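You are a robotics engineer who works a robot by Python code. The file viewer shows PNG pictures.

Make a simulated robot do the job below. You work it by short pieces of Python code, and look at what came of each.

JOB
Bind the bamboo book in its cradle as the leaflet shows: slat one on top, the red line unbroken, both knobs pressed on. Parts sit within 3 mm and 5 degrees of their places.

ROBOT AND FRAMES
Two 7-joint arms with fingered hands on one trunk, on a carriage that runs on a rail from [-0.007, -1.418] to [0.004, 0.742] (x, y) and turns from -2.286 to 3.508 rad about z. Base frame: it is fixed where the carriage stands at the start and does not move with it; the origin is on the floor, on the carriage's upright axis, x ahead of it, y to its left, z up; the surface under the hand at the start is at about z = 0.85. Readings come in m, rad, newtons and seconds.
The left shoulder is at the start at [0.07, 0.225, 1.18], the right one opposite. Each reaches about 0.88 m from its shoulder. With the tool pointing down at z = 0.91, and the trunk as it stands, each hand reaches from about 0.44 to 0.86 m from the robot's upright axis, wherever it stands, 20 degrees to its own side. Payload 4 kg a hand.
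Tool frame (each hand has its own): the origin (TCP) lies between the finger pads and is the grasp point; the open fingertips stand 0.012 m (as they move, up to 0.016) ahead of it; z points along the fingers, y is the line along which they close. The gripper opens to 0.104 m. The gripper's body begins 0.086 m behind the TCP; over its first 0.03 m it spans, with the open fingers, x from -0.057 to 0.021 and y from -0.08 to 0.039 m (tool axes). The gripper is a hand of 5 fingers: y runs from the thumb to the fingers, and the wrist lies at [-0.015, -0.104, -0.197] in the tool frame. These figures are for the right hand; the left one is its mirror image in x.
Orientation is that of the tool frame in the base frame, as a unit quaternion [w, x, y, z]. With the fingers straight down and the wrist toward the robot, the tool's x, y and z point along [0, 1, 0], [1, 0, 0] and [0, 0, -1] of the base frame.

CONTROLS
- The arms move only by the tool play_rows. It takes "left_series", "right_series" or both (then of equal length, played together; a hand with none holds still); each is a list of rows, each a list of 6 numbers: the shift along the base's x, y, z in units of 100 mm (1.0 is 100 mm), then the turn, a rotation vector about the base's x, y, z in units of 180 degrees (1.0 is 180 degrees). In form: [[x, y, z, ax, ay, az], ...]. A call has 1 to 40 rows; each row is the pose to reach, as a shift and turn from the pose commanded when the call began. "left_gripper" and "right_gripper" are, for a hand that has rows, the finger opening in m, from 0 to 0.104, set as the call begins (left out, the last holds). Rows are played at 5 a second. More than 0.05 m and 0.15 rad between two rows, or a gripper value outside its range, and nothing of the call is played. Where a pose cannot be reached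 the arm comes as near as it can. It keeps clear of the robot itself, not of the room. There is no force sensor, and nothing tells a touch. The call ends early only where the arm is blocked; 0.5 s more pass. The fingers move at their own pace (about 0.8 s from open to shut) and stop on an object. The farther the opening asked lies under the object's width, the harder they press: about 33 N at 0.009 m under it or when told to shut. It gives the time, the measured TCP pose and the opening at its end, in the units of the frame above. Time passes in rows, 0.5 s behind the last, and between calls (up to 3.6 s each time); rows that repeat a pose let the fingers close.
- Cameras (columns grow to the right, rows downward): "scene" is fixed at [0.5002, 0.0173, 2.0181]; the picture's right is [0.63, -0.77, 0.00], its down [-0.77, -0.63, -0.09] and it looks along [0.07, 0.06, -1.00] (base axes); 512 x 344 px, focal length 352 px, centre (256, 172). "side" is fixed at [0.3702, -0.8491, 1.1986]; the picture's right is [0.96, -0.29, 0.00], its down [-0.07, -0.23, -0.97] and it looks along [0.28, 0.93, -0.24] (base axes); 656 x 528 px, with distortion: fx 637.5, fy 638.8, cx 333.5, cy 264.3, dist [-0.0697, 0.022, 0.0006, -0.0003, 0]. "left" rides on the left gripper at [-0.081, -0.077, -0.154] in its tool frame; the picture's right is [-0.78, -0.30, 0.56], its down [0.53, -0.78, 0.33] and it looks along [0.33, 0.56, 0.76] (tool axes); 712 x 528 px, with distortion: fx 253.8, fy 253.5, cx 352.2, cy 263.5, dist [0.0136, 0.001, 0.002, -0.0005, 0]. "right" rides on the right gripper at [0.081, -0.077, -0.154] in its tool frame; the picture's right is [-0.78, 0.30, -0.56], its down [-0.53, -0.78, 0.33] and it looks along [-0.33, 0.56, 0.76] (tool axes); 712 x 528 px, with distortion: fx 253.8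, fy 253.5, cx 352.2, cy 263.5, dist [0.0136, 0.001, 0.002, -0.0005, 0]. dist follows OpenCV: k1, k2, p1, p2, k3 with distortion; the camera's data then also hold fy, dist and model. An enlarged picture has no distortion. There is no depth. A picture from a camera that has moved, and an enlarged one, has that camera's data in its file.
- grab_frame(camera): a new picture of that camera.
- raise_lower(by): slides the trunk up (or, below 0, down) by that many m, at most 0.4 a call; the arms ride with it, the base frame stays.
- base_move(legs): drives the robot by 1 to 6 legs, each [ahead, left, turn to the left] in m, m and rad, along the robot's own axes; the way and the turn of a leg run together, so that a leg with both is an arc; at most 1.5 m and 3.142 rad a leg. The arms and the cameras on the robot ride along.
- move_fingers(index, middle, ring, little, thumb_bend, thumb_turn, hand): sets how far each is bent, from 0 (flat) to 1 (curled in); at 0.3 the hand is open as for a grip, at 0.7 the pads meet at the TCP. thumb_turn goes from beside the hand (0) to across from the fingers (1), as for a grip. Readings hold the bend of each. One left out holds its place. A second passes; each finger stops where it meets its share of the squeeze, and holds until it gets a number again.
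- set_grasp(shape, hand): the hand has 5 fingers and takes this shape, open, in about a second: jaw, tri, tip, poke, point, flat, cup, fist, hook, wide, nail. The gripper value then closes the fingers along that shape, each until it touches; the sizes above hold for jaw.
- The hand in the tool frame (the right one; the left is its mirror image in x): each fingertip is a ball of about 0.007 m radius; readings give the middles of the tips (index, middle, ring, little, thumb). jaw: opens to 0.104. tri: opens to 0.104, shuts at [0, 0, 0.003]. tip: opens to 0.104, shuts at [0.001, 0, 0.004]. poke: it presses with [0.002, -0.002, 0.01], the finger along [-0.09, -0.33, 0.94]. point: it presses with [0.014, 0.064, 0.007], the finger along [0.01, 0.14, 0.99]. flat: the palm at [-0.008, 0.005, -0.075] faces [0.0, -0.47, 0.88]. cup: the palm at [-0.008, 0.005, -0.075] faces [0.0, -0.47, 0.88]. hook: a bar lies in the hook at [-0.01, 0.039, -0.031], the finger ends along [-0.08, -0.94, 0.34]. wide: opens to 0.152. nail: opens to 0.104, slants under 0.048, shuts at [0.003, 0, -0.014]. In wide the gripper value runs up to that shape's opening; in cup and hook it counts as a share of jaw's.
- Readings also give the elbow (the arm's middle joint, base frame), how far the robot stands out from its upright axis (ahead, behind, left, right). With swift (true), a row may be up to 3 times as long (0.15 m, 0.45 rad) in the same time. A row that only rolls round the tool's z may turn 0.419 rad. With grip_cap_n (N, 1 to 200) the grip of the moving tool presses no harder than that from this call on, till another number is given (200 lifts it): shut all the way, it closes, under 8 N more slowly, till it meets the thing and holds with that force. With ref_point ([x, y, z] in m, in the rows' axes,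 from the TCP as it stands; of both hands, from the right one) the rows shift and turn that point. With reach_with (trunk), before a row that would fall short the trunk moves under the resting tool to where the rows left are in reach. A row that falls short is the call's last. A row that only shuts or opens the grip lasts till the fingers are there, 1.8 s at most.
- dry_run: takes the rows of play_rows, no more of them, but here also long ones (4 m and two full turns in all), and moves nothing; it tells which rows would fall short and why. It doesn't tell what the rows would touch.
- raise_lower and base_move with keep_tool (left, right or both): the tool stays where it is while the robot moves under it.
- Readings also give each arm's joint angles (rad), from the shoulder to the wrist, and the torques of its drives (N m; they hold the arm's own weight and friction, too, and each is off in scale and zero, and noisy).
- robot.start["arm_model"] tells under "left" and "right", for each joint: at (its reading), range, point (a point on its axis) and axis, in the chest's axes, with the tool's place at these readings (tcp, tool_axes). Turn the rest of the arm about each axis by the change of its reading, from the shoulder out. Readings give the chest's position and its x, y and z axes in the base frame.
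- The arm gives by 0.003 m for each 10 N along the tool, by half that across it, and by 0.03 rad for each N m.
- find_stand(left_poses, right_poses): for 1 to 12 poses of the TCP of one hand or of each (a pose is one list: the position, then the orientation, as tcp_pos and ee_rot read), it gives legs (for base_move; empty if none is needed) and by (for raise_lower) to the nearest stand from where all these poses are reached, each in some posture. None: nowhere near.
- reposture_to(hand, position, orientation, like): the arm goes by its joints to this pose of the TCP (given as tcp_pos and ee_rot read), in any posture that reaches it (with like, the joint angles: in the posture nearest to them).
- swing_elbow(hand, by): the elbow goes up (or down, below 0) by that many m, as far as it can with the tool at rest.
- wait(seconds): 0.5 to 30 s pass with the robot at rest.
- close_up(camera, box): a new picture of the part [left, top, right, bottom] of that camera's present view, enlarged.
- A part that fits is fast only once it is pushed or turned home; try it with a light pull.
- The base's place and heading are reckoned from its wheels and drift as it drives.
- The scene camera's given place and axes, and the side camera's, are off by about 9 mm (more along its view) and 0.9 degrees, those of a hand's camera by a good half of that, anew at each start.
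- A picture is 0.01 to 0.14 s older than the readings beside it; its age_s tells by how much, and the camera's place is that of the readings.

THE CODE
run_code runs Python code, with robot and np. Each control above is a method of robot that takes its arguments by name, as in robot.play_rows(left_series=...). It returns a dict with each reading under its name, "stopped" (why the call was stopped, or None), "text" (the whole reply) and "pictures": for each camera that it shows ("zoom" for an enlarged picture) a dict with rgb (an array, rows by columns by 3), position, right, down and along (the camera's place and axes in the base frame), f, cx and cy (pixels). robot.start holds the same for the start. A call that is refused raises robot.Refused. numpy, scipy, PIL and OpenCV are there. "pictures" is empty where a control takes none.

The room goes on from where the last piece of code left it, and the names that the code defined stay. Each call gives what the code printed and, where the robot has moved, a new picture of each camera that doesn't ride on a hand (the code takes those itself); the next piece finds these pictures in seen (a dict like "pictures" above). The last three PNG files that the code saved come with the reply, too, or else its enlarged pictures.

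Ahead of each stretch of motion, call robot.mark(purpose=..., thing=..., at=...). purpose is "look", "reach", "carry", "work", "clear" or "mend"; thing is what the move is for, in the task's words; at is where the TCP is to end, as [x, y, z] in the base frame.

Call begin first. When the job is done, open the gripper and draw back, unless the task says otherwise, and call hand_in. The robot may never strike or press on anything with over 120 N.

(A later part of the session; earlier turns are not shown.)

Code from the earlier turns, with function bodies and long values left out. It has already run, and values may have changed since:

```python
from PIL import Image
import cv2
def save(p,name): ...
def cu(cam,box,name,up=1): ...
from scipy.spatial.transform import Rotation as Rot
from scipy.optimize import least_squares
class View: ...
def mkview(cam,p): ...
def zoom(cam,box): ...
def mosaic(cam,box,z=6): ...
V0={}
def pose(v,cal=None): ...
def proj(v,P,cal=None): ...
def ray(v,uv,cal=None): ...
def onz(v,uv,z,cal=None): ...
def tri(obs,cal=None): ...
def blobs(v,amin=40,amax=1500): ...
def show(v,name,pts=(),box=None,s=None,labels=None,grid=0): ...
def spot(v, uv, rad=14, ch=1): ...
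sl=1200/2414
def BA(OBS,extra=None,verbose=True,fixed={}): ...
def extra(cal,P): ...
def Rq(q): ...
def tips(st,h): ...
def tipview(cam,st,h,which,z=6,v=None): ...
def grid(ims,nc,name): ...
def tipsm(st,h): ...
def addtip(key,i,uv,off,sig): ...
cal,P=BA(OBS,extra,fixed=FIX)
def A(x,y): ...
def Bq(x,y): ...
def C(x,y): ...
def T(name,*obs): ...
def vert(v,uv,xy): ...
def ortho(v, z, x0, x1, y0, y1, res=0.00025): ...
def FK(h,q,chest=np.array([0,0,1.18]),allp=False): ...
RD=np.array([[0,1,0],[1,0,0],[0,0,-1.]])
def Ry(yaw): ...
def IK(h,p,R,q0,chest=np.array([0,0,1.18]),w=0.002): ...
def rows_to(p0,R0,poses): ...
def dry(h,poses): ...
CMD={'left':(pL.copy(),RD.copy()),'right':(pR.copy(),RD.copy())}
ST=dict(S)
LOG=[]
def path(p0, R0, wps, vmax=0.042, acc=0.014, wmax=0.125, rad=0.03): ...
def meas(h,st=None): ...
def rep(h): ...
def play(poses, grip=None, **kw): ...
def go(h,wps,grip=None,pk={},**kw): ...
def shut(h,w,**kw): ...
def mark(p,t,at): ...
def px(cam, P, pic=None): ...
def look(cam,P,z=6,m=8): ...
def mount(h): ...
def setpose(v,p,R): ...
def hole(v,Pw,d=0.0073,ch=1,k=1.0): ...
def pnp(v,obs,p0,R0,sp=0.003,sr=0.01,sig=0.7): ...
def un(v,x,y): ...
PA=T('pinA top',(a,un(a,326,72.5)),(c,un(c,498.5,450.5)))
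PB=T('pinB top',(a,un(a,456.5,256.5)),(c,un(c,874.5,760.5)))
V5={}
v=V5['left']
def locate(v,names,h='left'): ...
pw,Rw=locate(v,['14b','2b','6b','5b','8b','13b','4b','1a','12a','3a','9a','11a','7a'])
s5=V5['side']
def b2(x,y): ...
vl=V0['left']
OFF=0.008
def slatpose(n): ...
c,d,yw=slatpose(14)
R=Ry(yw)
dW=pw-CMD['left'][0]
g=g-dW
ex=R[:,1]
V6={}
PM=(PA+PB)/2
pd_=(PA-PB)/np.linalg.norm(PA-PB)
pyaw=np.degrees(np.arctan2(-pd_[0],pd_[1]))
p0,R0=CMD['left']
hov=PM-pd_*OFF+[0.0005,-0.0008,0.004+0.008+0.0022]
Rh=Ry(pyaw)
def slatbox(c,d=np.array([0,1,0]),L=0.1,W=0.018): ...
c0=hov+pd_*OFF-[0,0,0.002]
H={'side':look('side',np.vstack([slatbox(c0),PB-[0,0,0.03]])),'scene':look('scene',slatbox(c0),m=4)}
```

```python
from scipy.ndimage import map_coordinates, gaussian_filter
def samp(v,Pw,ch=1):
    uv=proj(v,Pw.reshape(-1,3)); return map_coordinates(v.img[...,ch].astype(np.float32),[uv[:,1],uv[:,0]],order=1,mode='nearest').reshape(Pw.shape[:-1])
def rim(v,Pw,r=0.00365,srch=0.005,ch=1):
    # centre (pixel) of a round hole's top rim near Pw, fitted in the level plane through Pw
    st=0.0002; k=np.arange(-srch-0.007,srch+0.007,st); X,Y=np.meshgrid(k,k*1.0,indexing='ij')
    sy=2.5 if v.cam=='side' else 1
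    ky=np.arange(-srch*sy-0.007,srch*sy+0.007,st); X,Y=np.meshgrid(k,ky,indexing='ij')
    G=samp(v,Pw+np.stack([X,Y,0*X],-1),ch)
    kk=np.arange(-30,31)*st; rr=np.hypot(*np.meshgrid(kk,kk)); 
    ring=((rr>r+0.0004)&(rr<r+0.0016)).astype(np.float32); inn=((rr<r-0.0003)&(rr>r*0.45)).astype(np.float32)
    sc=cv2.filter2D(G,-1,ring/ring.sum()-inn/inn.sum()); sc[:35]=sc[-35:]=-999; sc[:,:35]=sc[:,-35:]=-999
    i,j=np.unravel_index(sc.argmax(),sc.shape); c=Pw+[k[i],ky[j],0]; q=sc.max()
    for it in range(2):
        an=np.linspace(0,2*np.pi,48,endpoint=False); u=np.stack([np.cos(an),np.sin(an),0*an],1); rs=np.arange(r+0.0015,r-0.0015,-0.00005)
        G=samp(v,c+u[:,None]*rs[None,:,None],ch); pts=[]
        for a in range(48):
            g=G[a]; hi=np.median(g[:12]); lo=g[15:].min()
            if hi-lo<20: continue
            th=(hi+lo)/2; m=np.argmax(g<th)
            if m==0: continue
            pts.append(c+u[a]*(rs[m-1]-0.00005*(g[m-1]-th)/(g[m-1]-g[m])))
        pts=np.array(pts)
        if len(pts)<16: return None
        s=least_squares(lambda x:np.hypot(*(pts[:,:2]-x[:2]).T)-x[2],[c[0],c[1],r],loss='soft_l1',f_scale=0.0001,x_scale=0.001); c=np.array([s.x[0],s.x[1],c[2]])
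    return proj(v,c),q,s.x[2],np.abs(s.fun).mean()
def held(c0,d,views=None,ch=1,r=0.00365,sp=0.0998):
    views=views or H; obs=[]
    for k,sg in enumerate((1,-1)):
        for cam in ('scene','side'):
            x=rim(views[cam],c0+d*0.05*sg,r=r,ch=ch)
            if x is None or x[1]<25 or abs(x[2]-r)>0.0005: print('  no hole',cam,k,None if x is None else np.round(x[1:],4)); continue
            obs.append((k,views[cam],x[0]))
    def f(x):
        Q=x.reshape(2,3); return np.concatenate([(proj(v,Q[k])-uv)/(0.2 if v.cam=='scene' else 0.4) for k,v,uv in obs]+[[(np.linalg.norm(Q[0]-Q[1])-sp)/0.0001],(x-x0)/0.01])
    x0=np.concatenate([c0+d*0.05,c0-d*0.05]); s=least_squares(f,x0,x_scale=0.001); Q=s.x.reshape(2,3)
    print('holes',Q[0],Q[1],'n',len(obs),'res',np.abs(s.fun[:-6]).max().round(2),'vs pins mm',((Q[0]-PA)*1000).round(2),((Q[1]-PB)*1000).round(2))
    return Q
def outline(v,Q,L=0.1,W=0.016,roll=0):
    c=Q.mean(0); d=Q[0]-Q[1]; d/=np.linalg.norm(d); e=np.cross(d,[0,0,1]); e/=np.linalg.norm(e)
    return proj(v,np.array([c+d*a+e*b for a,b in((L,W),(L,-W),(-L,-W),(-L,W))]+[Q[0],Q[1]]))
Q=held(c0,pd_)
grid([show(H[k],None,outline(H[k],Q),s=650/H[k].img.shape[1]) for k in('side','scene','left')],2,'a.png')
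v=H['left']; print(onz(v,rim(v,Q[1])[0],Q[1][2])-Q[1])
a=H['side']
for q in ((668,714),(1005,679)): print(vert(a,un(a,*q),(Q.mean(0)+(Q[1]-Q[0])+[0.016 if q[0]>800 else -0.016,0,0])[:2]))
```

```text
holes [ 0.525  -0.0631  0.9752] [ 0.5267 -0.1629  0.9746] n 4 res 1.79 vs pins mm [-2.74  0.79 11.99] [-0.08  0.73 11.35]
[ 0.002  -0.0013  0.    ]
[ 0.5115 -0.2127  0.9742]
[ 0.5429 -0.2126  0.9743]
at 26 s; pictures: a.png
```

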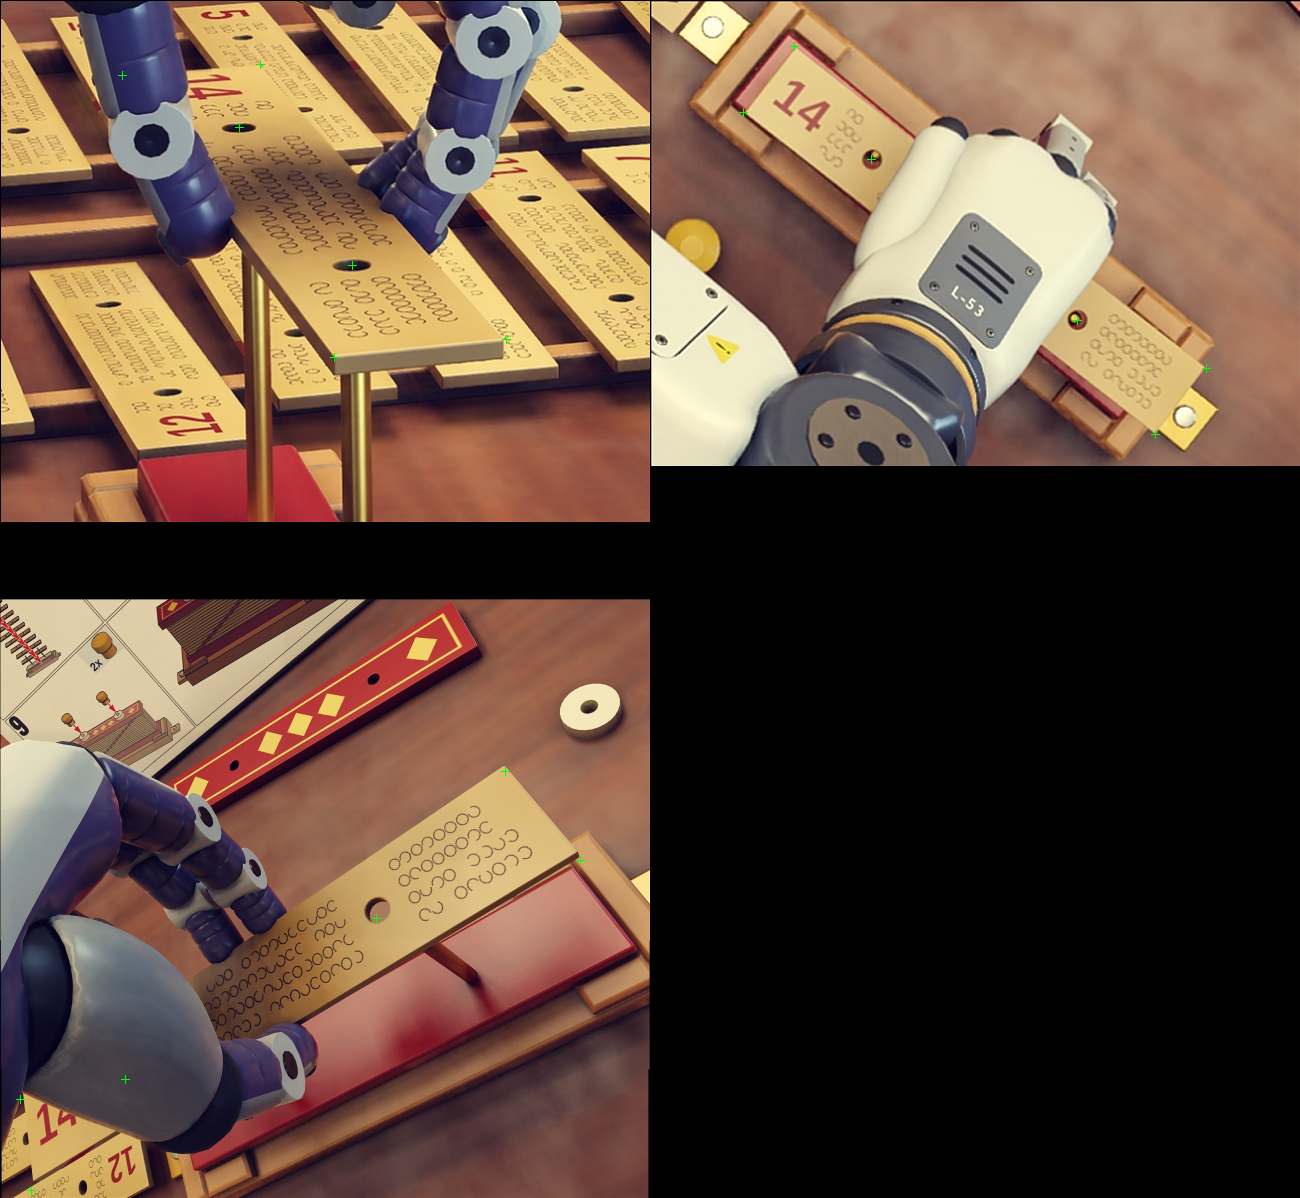

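```python
def align(h,Q,A=None,Bp=None,bias=np.zeros(3)):
    A=PA if A is None else A; Bp=PB if Bp is None else Bp
    p0,R0=CMD[h]; c=Q.mean(0); d=Q[0]-Q[1]; d/=np.linalg.norm(d); t=A-Bp; t[2]=0; t/=np.linalg.norm(t)
    ax=np.cross(d,t); D=Rot.from_rotvec(ax/np.linalg.norm(ax)*np.arcsin(np.linalg.norm(ax))).as_matrix()
    m=(A+Bp)/2; m[2]=c[2]
    print('correct mm',((m-c)*1000).round(2),'deg',np.degrees(Rot.from_matrix(D).as_rotvec()).round(2))
    return m+D@(p0-c)+bias,D@R0,c[2]
p1,R1,zt=align('left',Q)
go('left',[(p1+[0,0,-0.004],R1,0.003,0.001),(p1+[0,0,PA[2]+0.0015-zt],R1,0.003)])
c0=np.array([PM[0],PM[1],PA[2]+0.0015])
H={'side':look('side',np.vstack([slatbox(c0),PB-[0,0,0.03]])),'scene':look('scene',slatbox(c0),m=4)}
Q=held(c0,pd_)
grid([show(H[k],None,s=650/H[k].img.shape[1]) for k in('side','scene')],2,'a.png')
```

```text
correct mm [ 1.41 -0.76  0.  ] deg [-0.37  0.   -1.53]
left tcp [ 0.5282 -0.1232  0.9677] err mm [-0.6  0.2  0.4] deg [ 0.21 -0.01 -0.03] w 0.0261 elbow [0.4072, 0.2092, 1.1198] q [ 1.38  0.02 -1.41  1.62  0.74 -1.68  1.45] t 27.9
  no hole side 1 [106.8971   0.0031   0.0003]
holes [ 0.5283 -0.0641  0.9615] [ 0.5249 -0.1637  0.9668] n 3 res 2.0 vs pins mm [ 0.58 -0.18 -1.75] [-1.93 -0.1   3.55]
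at 28 s; pictures: scene, side, a.png
```

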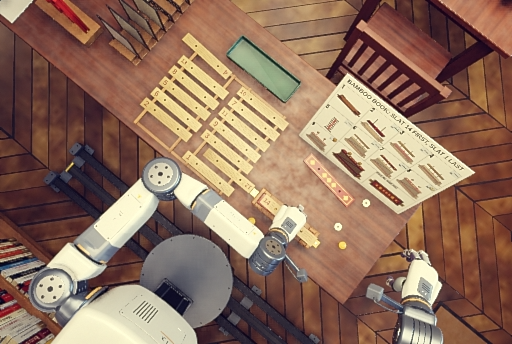

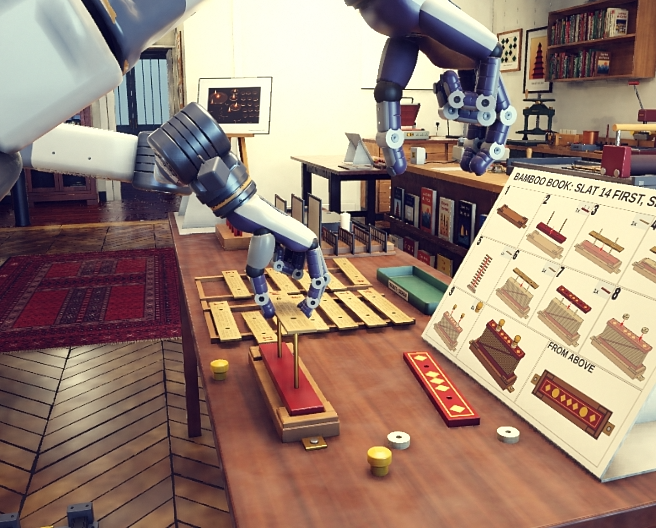

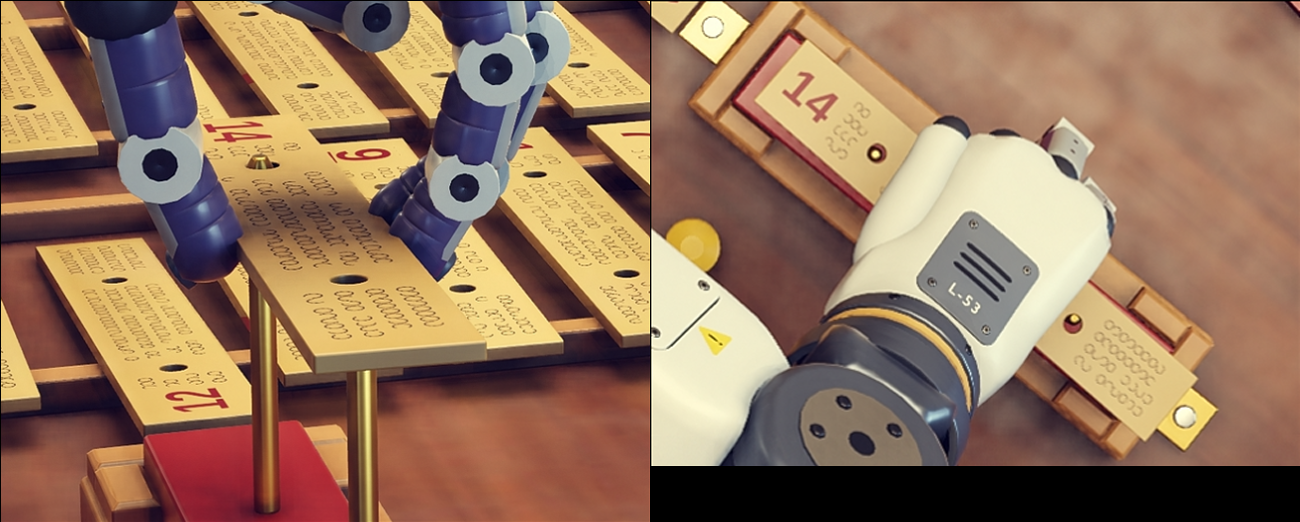

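```python
print(ST['left_fingertips'],ST['left_bend'],ST['left_gripper_width'])
vL=setpose(mosaic('left',[250,150,520,400],6),*CMD['left'])
show(vL,'a.png'); show(H['side'],'b.png'); show(H['scene'],'c.png')
for c_,r_ in LOG[-4:]: print(r_['t'],r_['left_gripper_width'],r_['left_bend'],r_['left_fingertips'][:2],r_['left_fingertips'][4])
```

```text
[[-0.0089, 0.0215, 0.0037], [0.0093, 0.0213, 0.0045], [0.0245, -0.0039, -0.0654], [0.0371, -0.0062, -0.0709], [0.0002, -0.0218, 0.0028]] [0.59, 0.6, 1.0, 1.0, 0.6, 1.0] 0.0261
20.6 0.036 [0.56, 0.56, 0.95, 0.96, 0.56, 1.0] [[-0.0096, 0.0243, 0.0048], [0.0074, 0.0242, 0.0042]] [-0.0003, -0.0265, 0.0026]
21.9 0.0289 [0.59, 0.6, 0.99, 1.0, 0.59, 1.0] [[-0.0086, 0.0206, 0.0039], [0.0078, 0.0213, 0.0033]] [0.0006, -0.0205, 0.0028]
26.4 0.028 [0.59, 0.6, 1.0, 1.0, 0.6, 1.0] [[-0.008, 0.0211, 0.0036], [0.0091, 0.0199, 0.003]] [-0.0012, -0.0214, 0.0027]
27.9 0.0261 [0.59, 0.6, 1.0, 1.0, 0.6, 1.0] [[-0.0089, 0.0215, 0.0037], [0.0093, 0.0213, 0.0045]] [0.0002, -0.0218, 0.0028]
at 28 s; pictures: a.png, b.png, c.png
```

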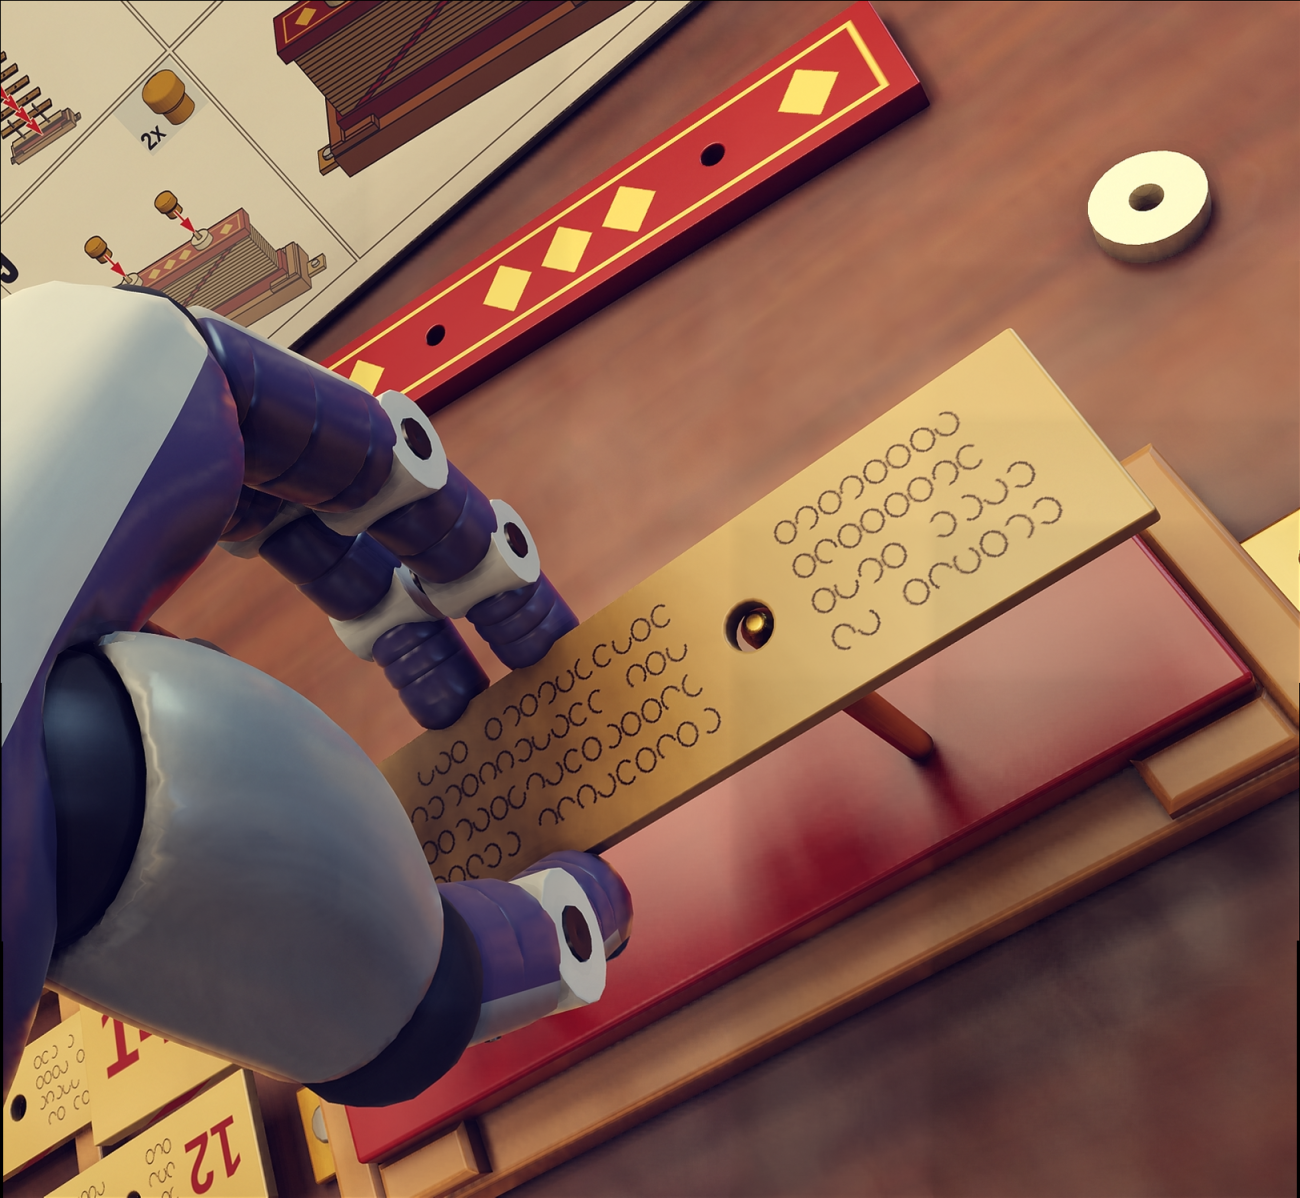

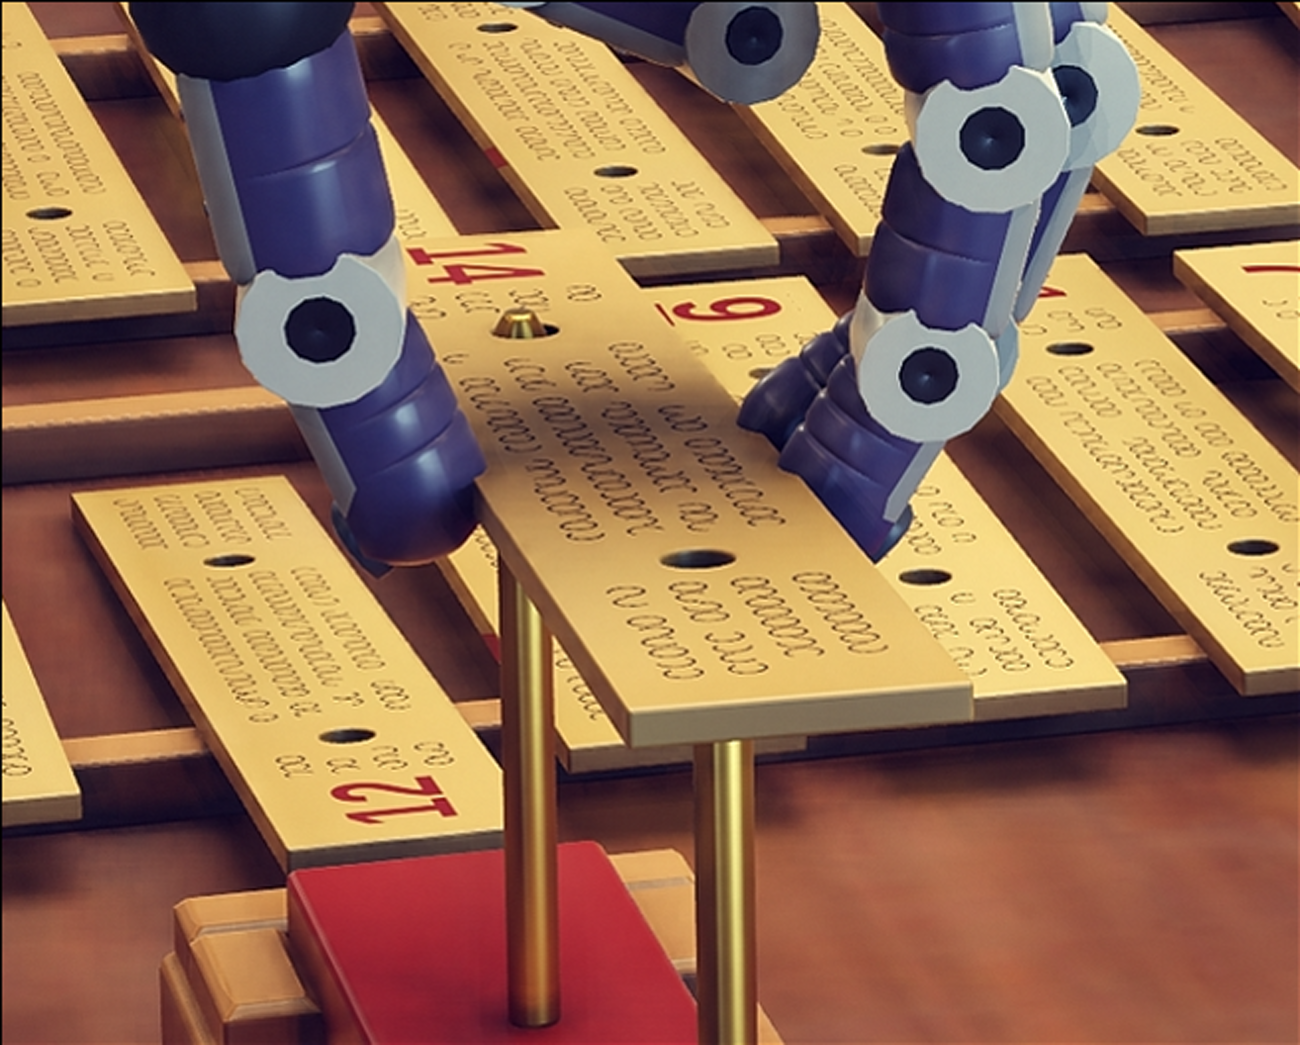

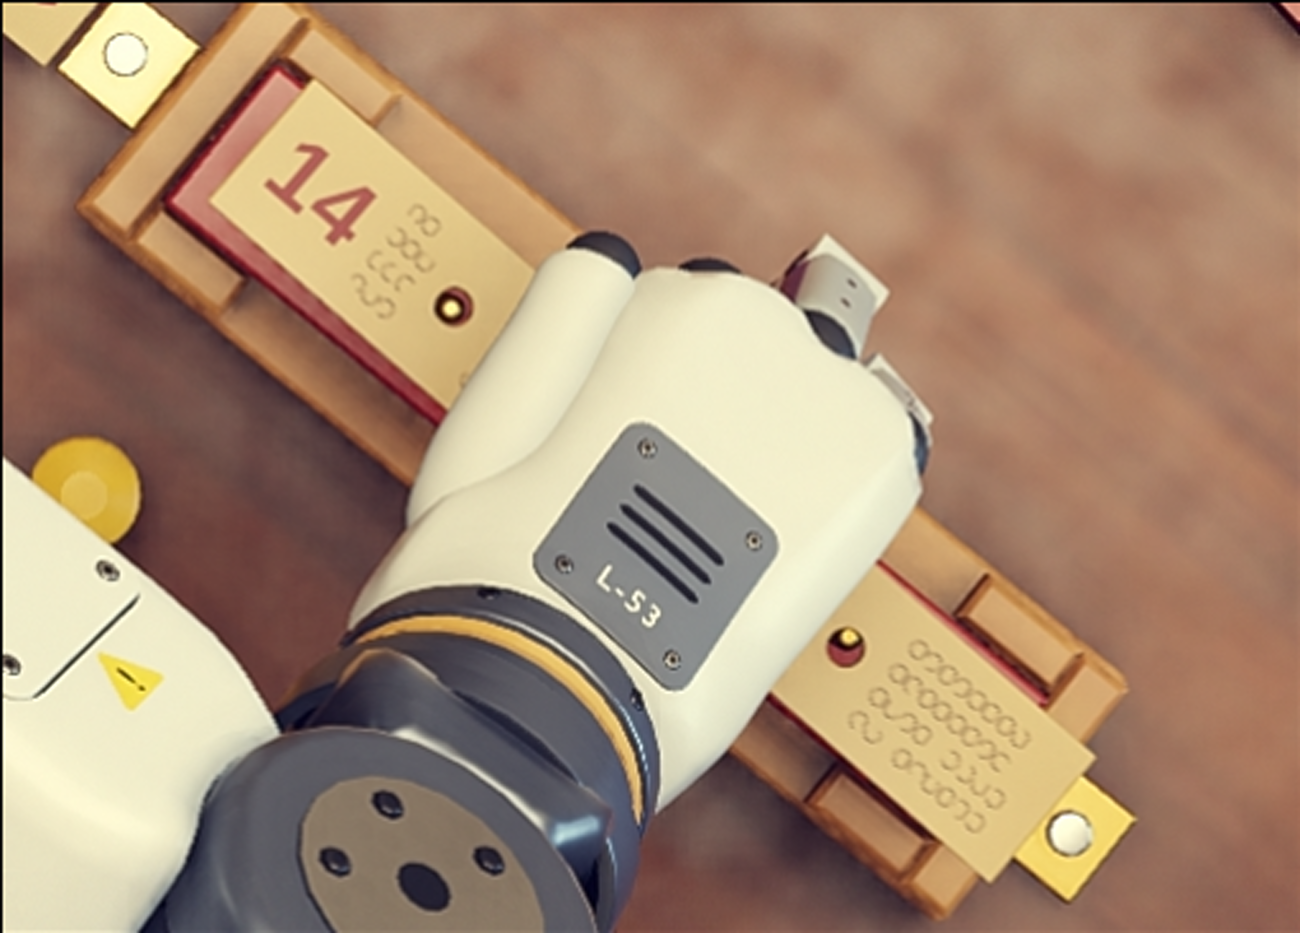

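```python
mark('mend','slat 14 on the pin tips',CMD['left'][0])
p0,R0=CMD['left']; R1=Rot.from_euler('z',0.3,degrees=True).as_matrix()@R0
go('left',[(p0+[0.0005,0,0.010],R1,0.004,0.001),(p0+[0.0014,0.0003,0.0045],R1,0.003)])
def hview(c0,d=None):
    global H
    d=pd_ if d is None else d
    H={'side':look('side',np.vstack([slatbox(c0,d),PB-[0,0,0.03]])),'scene':look('scene',slatbox(c0,d),m=4)}
def pics(name='a.png'): grid([show(H[k],None,s=650/H[k].img.shape[1]) for k in('side','scene')],2,name)
c0=np.array([PM[0],PM[1],PA[2]+0.006]); hview(c0); Q=held(c0,pd_); pics()
```

```text
left tcp [ 0.5303 -0.1239  0.972 ] err mm [ 0.1 -0.8  0.2] deg [ 0.21 -0.01 -0.33] w 0.026 elbow [0.4051, 0.2124, 1.1193] q [ 1.39  0.02 -1.4   1.62  0.74 -1.68  1.44] t 29.2
holes [ 0.5309 -0.0632  0.9697] [ 0.5266 -0.1629  0.9692] n 4 res 2.05 vs pins mm [3.19 0.71 6.49] [-0.14  0.72  5.98]
at 29 s; pictures: scene, side, a.png
```

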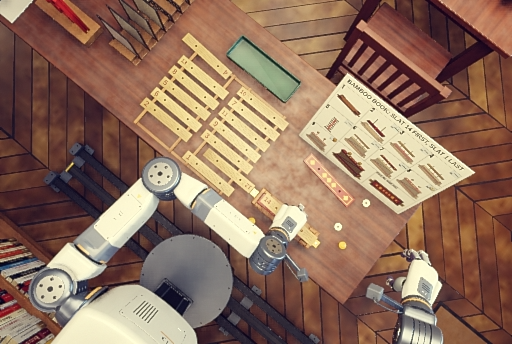

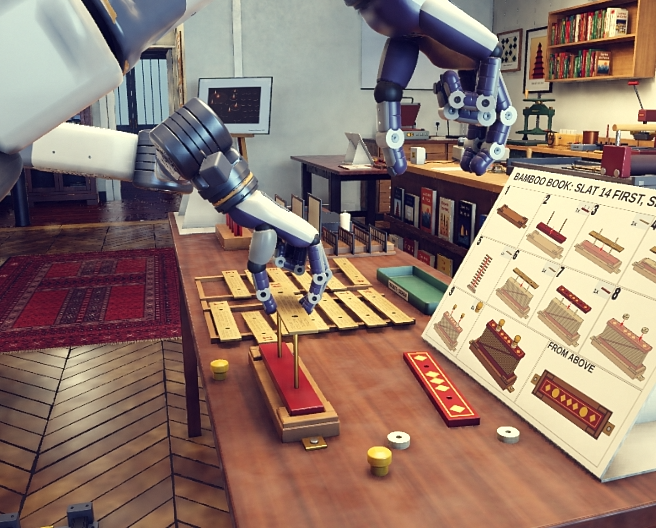

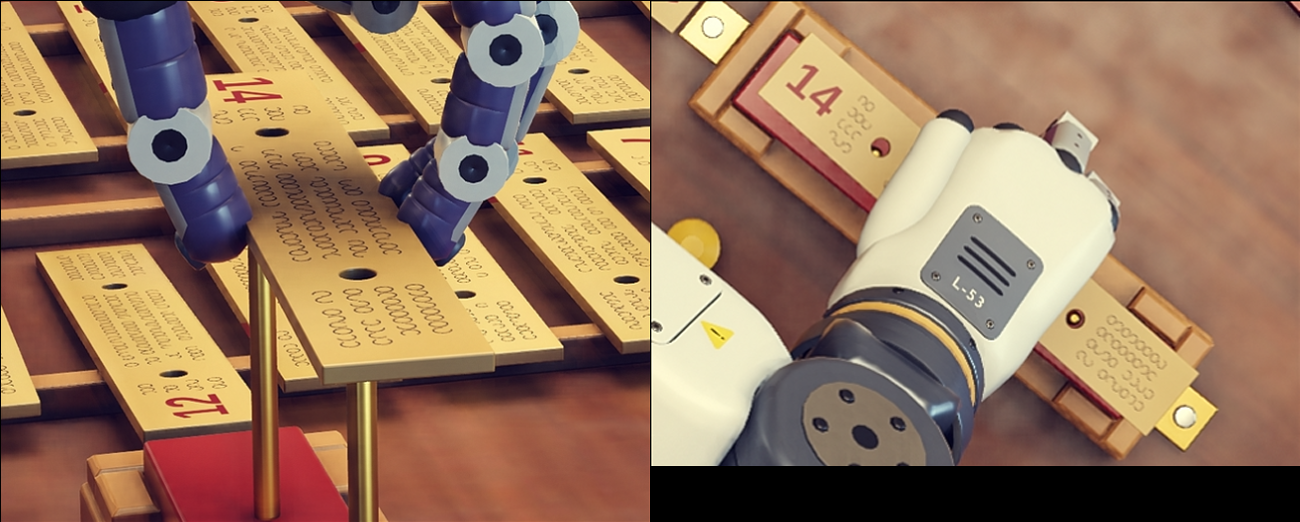

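```python
def edgefit(v,c,R,segs,holes=(),srch=0.003,its=4,L=0.0998,W=0.0158):
    # slat frame: R columns = along (to hole a), across, normal; c = centre of top face
    x=np.zeros(6)
    def tf(x,q): return c+x[:3]+q@(Rot.from_rotvec(x[3:]).as_matrix()@R).T
    for it in range(its):
        M=[];U=[];N=[]
        for (a0,a1,nrm) in segs:
            a0,a1,nrm=map(np.array,(a0,a1,nrm))
            for t in np.linspace(0,1,max(4,int(np.linalg.norm(a1-a0)/0.002))):
                q=a0+(a1-a0)*t; ss=np.arange(-min(srch,0.0022),srch,0.00005)
                pw=tf(x,q+ss[:,None]*nrm); g=samp(v,pw,1); rr=samp(v,pw,0)
                hi=np.median(g[:8])
                if hi<90 or not(0.68<hi/np.median(rr[:8])<0.98): continue
                dr=np.where(g<hi*0.88)[0]
                if len(dr)==0 or dr[0]<6: continue
                m=dr[0]; lo=g[m:m+10].min(); th=(g[max(0,m-8)]+lo)/2; m=max(0,m-8)+np.argmax(g[max(0,m-8):]<th)
                uv=proj(v,pw[m]); tg=proj(v,tf(x,q+(a1-a0)*0.01))-proj(v,tf(x,q)); tg/=np.linalg.norm(tg)
                M.append(q);U.append(uv);N.append([tg[1],-tg[0]])
        M,U,N=map(np.array,(M,U,N)); hs=[]
        for q in holes:
            r_=rim(v,tf(x,np.array(q)))
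            if r_ is not None: hs.append((np.array(q),r_[0]))
        f=lambda x:np.concatenate([((proj(v,tf(x,M))-U)*N).sum(1)]+[3*(proj(v,tf(x,q))-uv) for q,uv in hs]+[x[:3]/0.005,x[3:]/0.05])
        s=least_squares(f,x,loss='cauchy',f_scale=0.8,x_scale=0.001); x=s.x; srch=max(0.001,srch*0.6)
    return c+x[:3],Rot.from_rotvec(x[3:]).as_matrix()@R,len(M),np.median(np.abs(s.fun))
L_,W_=0.0998,0.0158
SEG=[((-L_,-0.014,0),(-L_,0.014,0),(-1,0,0)),((-0.097,W_,0),(-0.028,W_,0),(0,1,0)),((-0.097,-W_,0),(-0.022,-W_,0),(0,-1,0)),((L_,0.002,0),(L_,0.014,0),(1,0,0)),((0.08,W_,0),(0.097,W_,0),(0,1,0))]
RS=np.array([[0,-1,0],[1,0,0],[0,0,1.]])
def inhand(v,off=OFF,verbose=True):
    v2=View(); v2.__dict__.update(v.__dict__); setpose(v2,np.zeros(3),RD)
    c,R,n,e=edgefit(v2,np.array([0.0005,off,-0.002]),RS,SEG,[(-0.0499,0,0)])
    rv=np.degrees(Rot.from_matrix(R@RS.T).as_rotvec())
    if verbose: print('in hand: centre mm',(c*1000).round(2),'deg',rv.round(2),n,round(e,2))
    return c,R
vL2=setpose(mosaic('left',[250,150,520,400],6),*CMD['left'])
for v in (V6['left'],vL,vL2): inhand(v)
im=np.array(Image.open('c.png')) if False else None
show(vL2,'a.png')
```

```text
in hand: centre mm [ 2.58  8.31 -3.84] deg [ 0.19 -0.53  0.01] 99 0.02
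in hand: centre mm [ 0.44  8.69 -3.42] deg [-3.06 -0.27 -0.03] 87 0.05
in hand: centre mm [ 0.34  8.69 -2.73] deg [ 0.74  0.02 -0.39] 92 0.02
at 29 s; pictures: a.png
```

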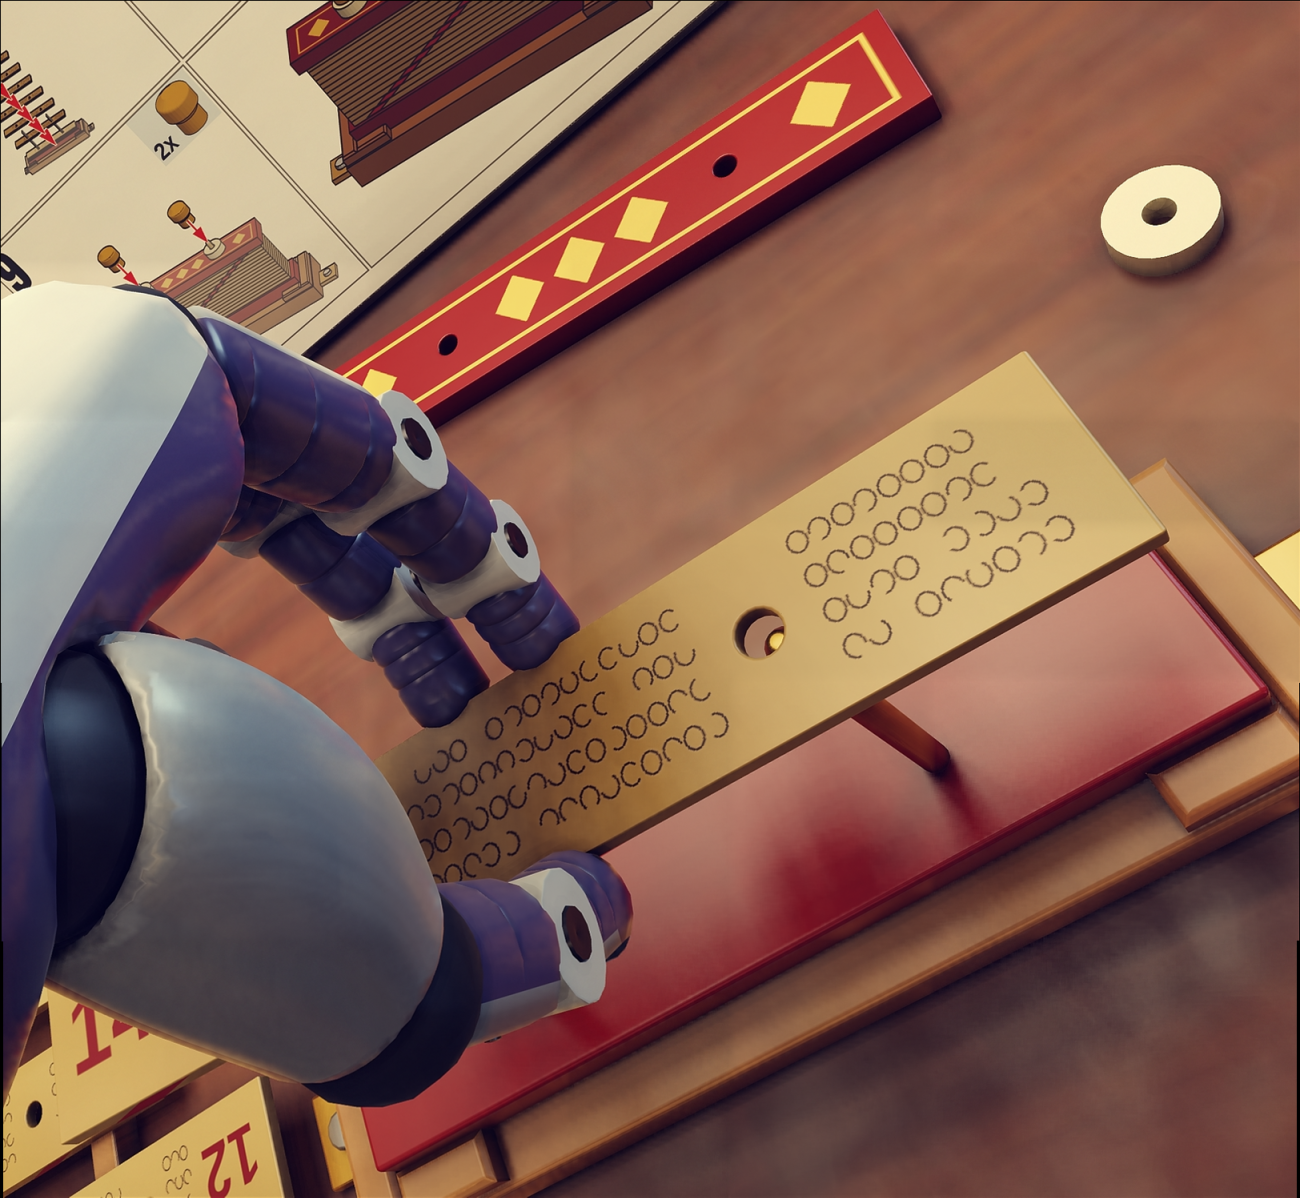

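```python
p1,R1,zt=align('left',Q)
go('left',[(p1+[0,0,-0.0005],R1,0.003)])
hview(c0); Q=held(c0,pd_); pics()
vL2=setpose(mosaic('left',[250,150,520,400],6),*CMD['left']); _=inhand(vL2)
```

```text
correct mm [-1.52 -0.71  0.  ] deg [-0.3   0.    1.91]
left tcp [ 0.5291 -0.123   0.9717] err mm [0.  0.7 0.3] deg [-0.14 -0.32  0.03] w 0.026 elbow [0.4064, 0.2108, 1.1163] q [ 1.38  0.01 -1.4   1.62  0.73 -1.7   1.48] t 30.3
holes [ 0.5271 -0.0641  0.9685] [ 0.5264 -0.1639  0.9686] n 4 res 1.15 vs pins mm [-0.62 -0.21  5.22] [-0.42 -0.27  5.31]
in hand: centre mm [ 0.49  8.63 -3.06] deg [ 0.77 -0.23 -0.37] 93 0.03
at 30 s; pictures: scene, side, a.png
```

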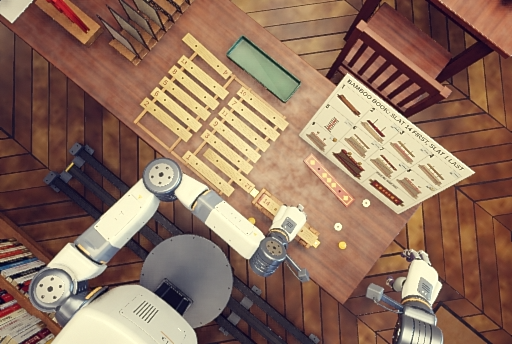

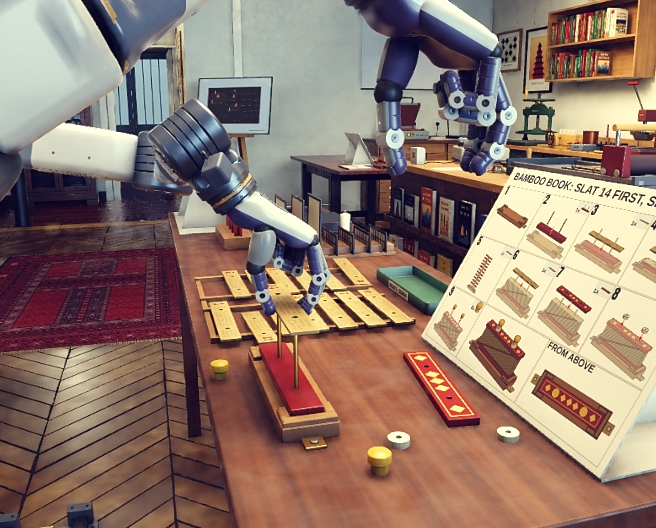

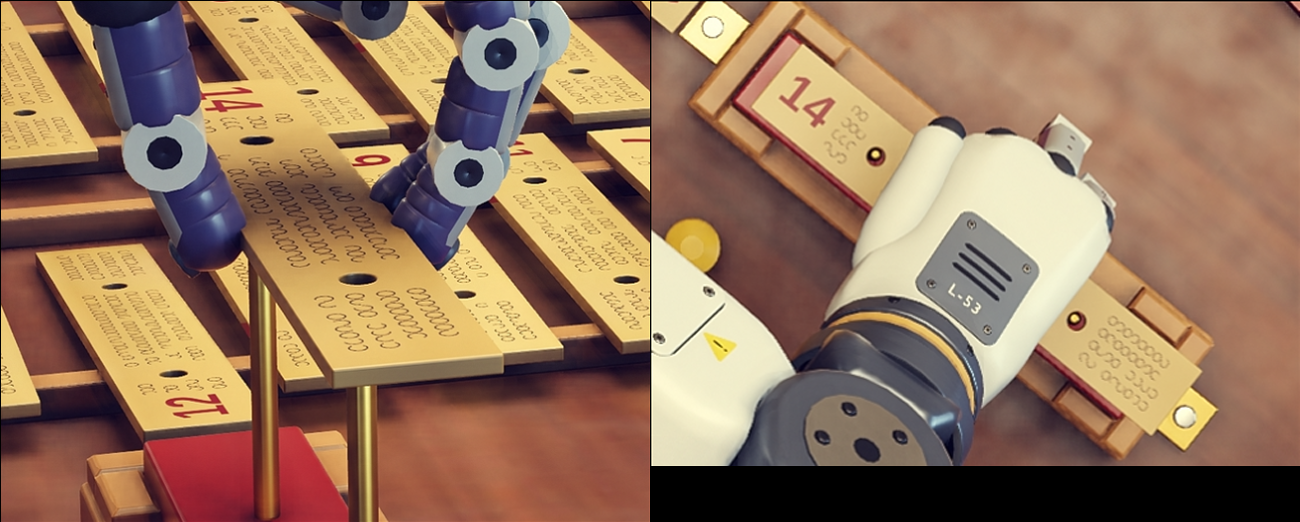

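```python
mark('carry','slat 14 onto the pins',[0.529,-0.123,0.893])
p0,R0=CMD['left']
go('left',[(p0+[0.0006,0.0002,-0.003],R0,0.002,0.001),(p0+[0.0006,0.0002,-0.018],R0,0.003)])
c0=np.array([PM[0],PM[1],0.9505]); hview(c0); Q=held(c0,pd_); pics()
vL2=setpose(mosaic('left',[250,150,520,400],6),*CMD['left']); _=inhand(vL2)
```

```text
left tcp [ 0.5293 -0.1242  0.9528] err mm [-0.4 -0.7 -0.6] deg [-0.14 -0.15  0.03] w 0.0261 elbow [0.4064, 0.2097, 1.1142] q [ 1.35  0.02 -1.44  1.61  0.7  -1.67  1.5 ] t 32.2
holes [ 0.5272 -0.064   0.9496] [ 0.5272 -0.1638  0.9513] n 4 res 1.33 vs pins mm [ -0.59  -0.11 -13.63] [  0.42  -0.19 -11.98]
in hand: centre mm [-0.09  8.58 -2.82] deg [-0.47 -0.33 -0.11] 91 0.02
at 32 s; pictures: scene, side, a.png
```

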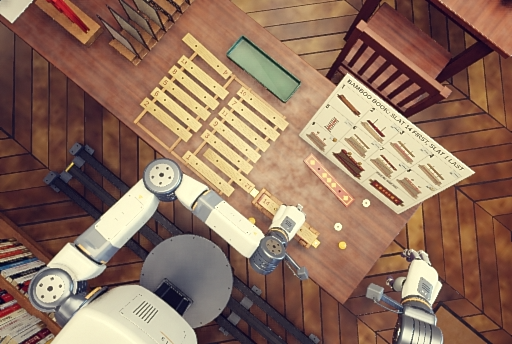

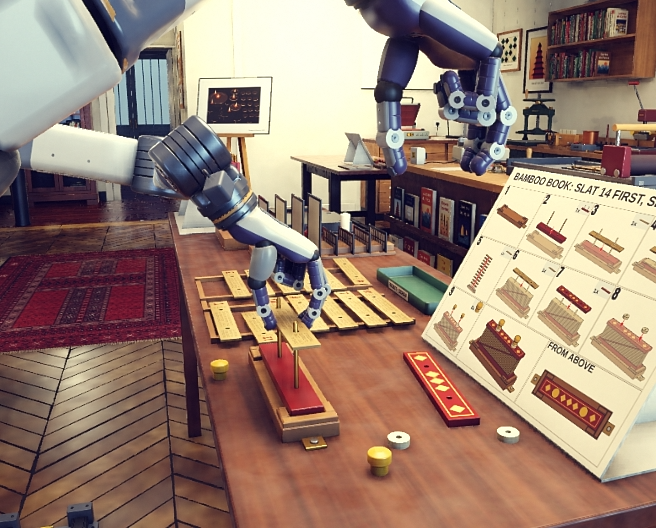

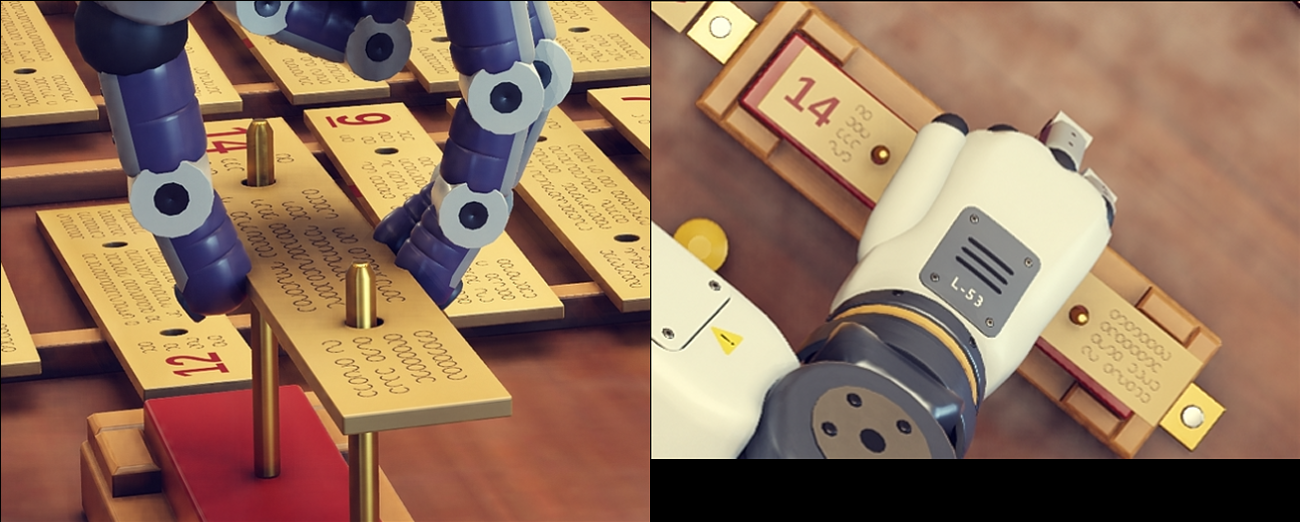

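```python
p0,R0=CMD['left']
go('left',[(p0+[0,0,-0.0605],R0,0.012)])
c0=np.array([PM[0],PM[1],0.890])
H={'side':look('side',np.vstack([slatbox(c0),PA,PB])),'scene':look('scene',slatbox(c0),m=4)}
show(H['side'],'a.png')
vL2=setpose(mosaic('left',[250,150,520,400],6),*CMD['left']); _=inhand(vL2)
```

```text
left tcp [ 0.5303 -0.1246  0.8938] err mm [ 0.6 -1.1  0.9] deg [ 0.02 -0.32 -0.13] w 0.0261 elbow [0.3959, 0.2143, 1.0829] q [ 1.28  0.03 -1.52  1.58  0.63 -1.58  1.53] t 33.7
in hand: centre mm [-0.02  8.47 -2.9 ] deg [ 0.88 -0.9  -0.17] 93 0.04
at 34 s; pictures: scene, side, a.png
```

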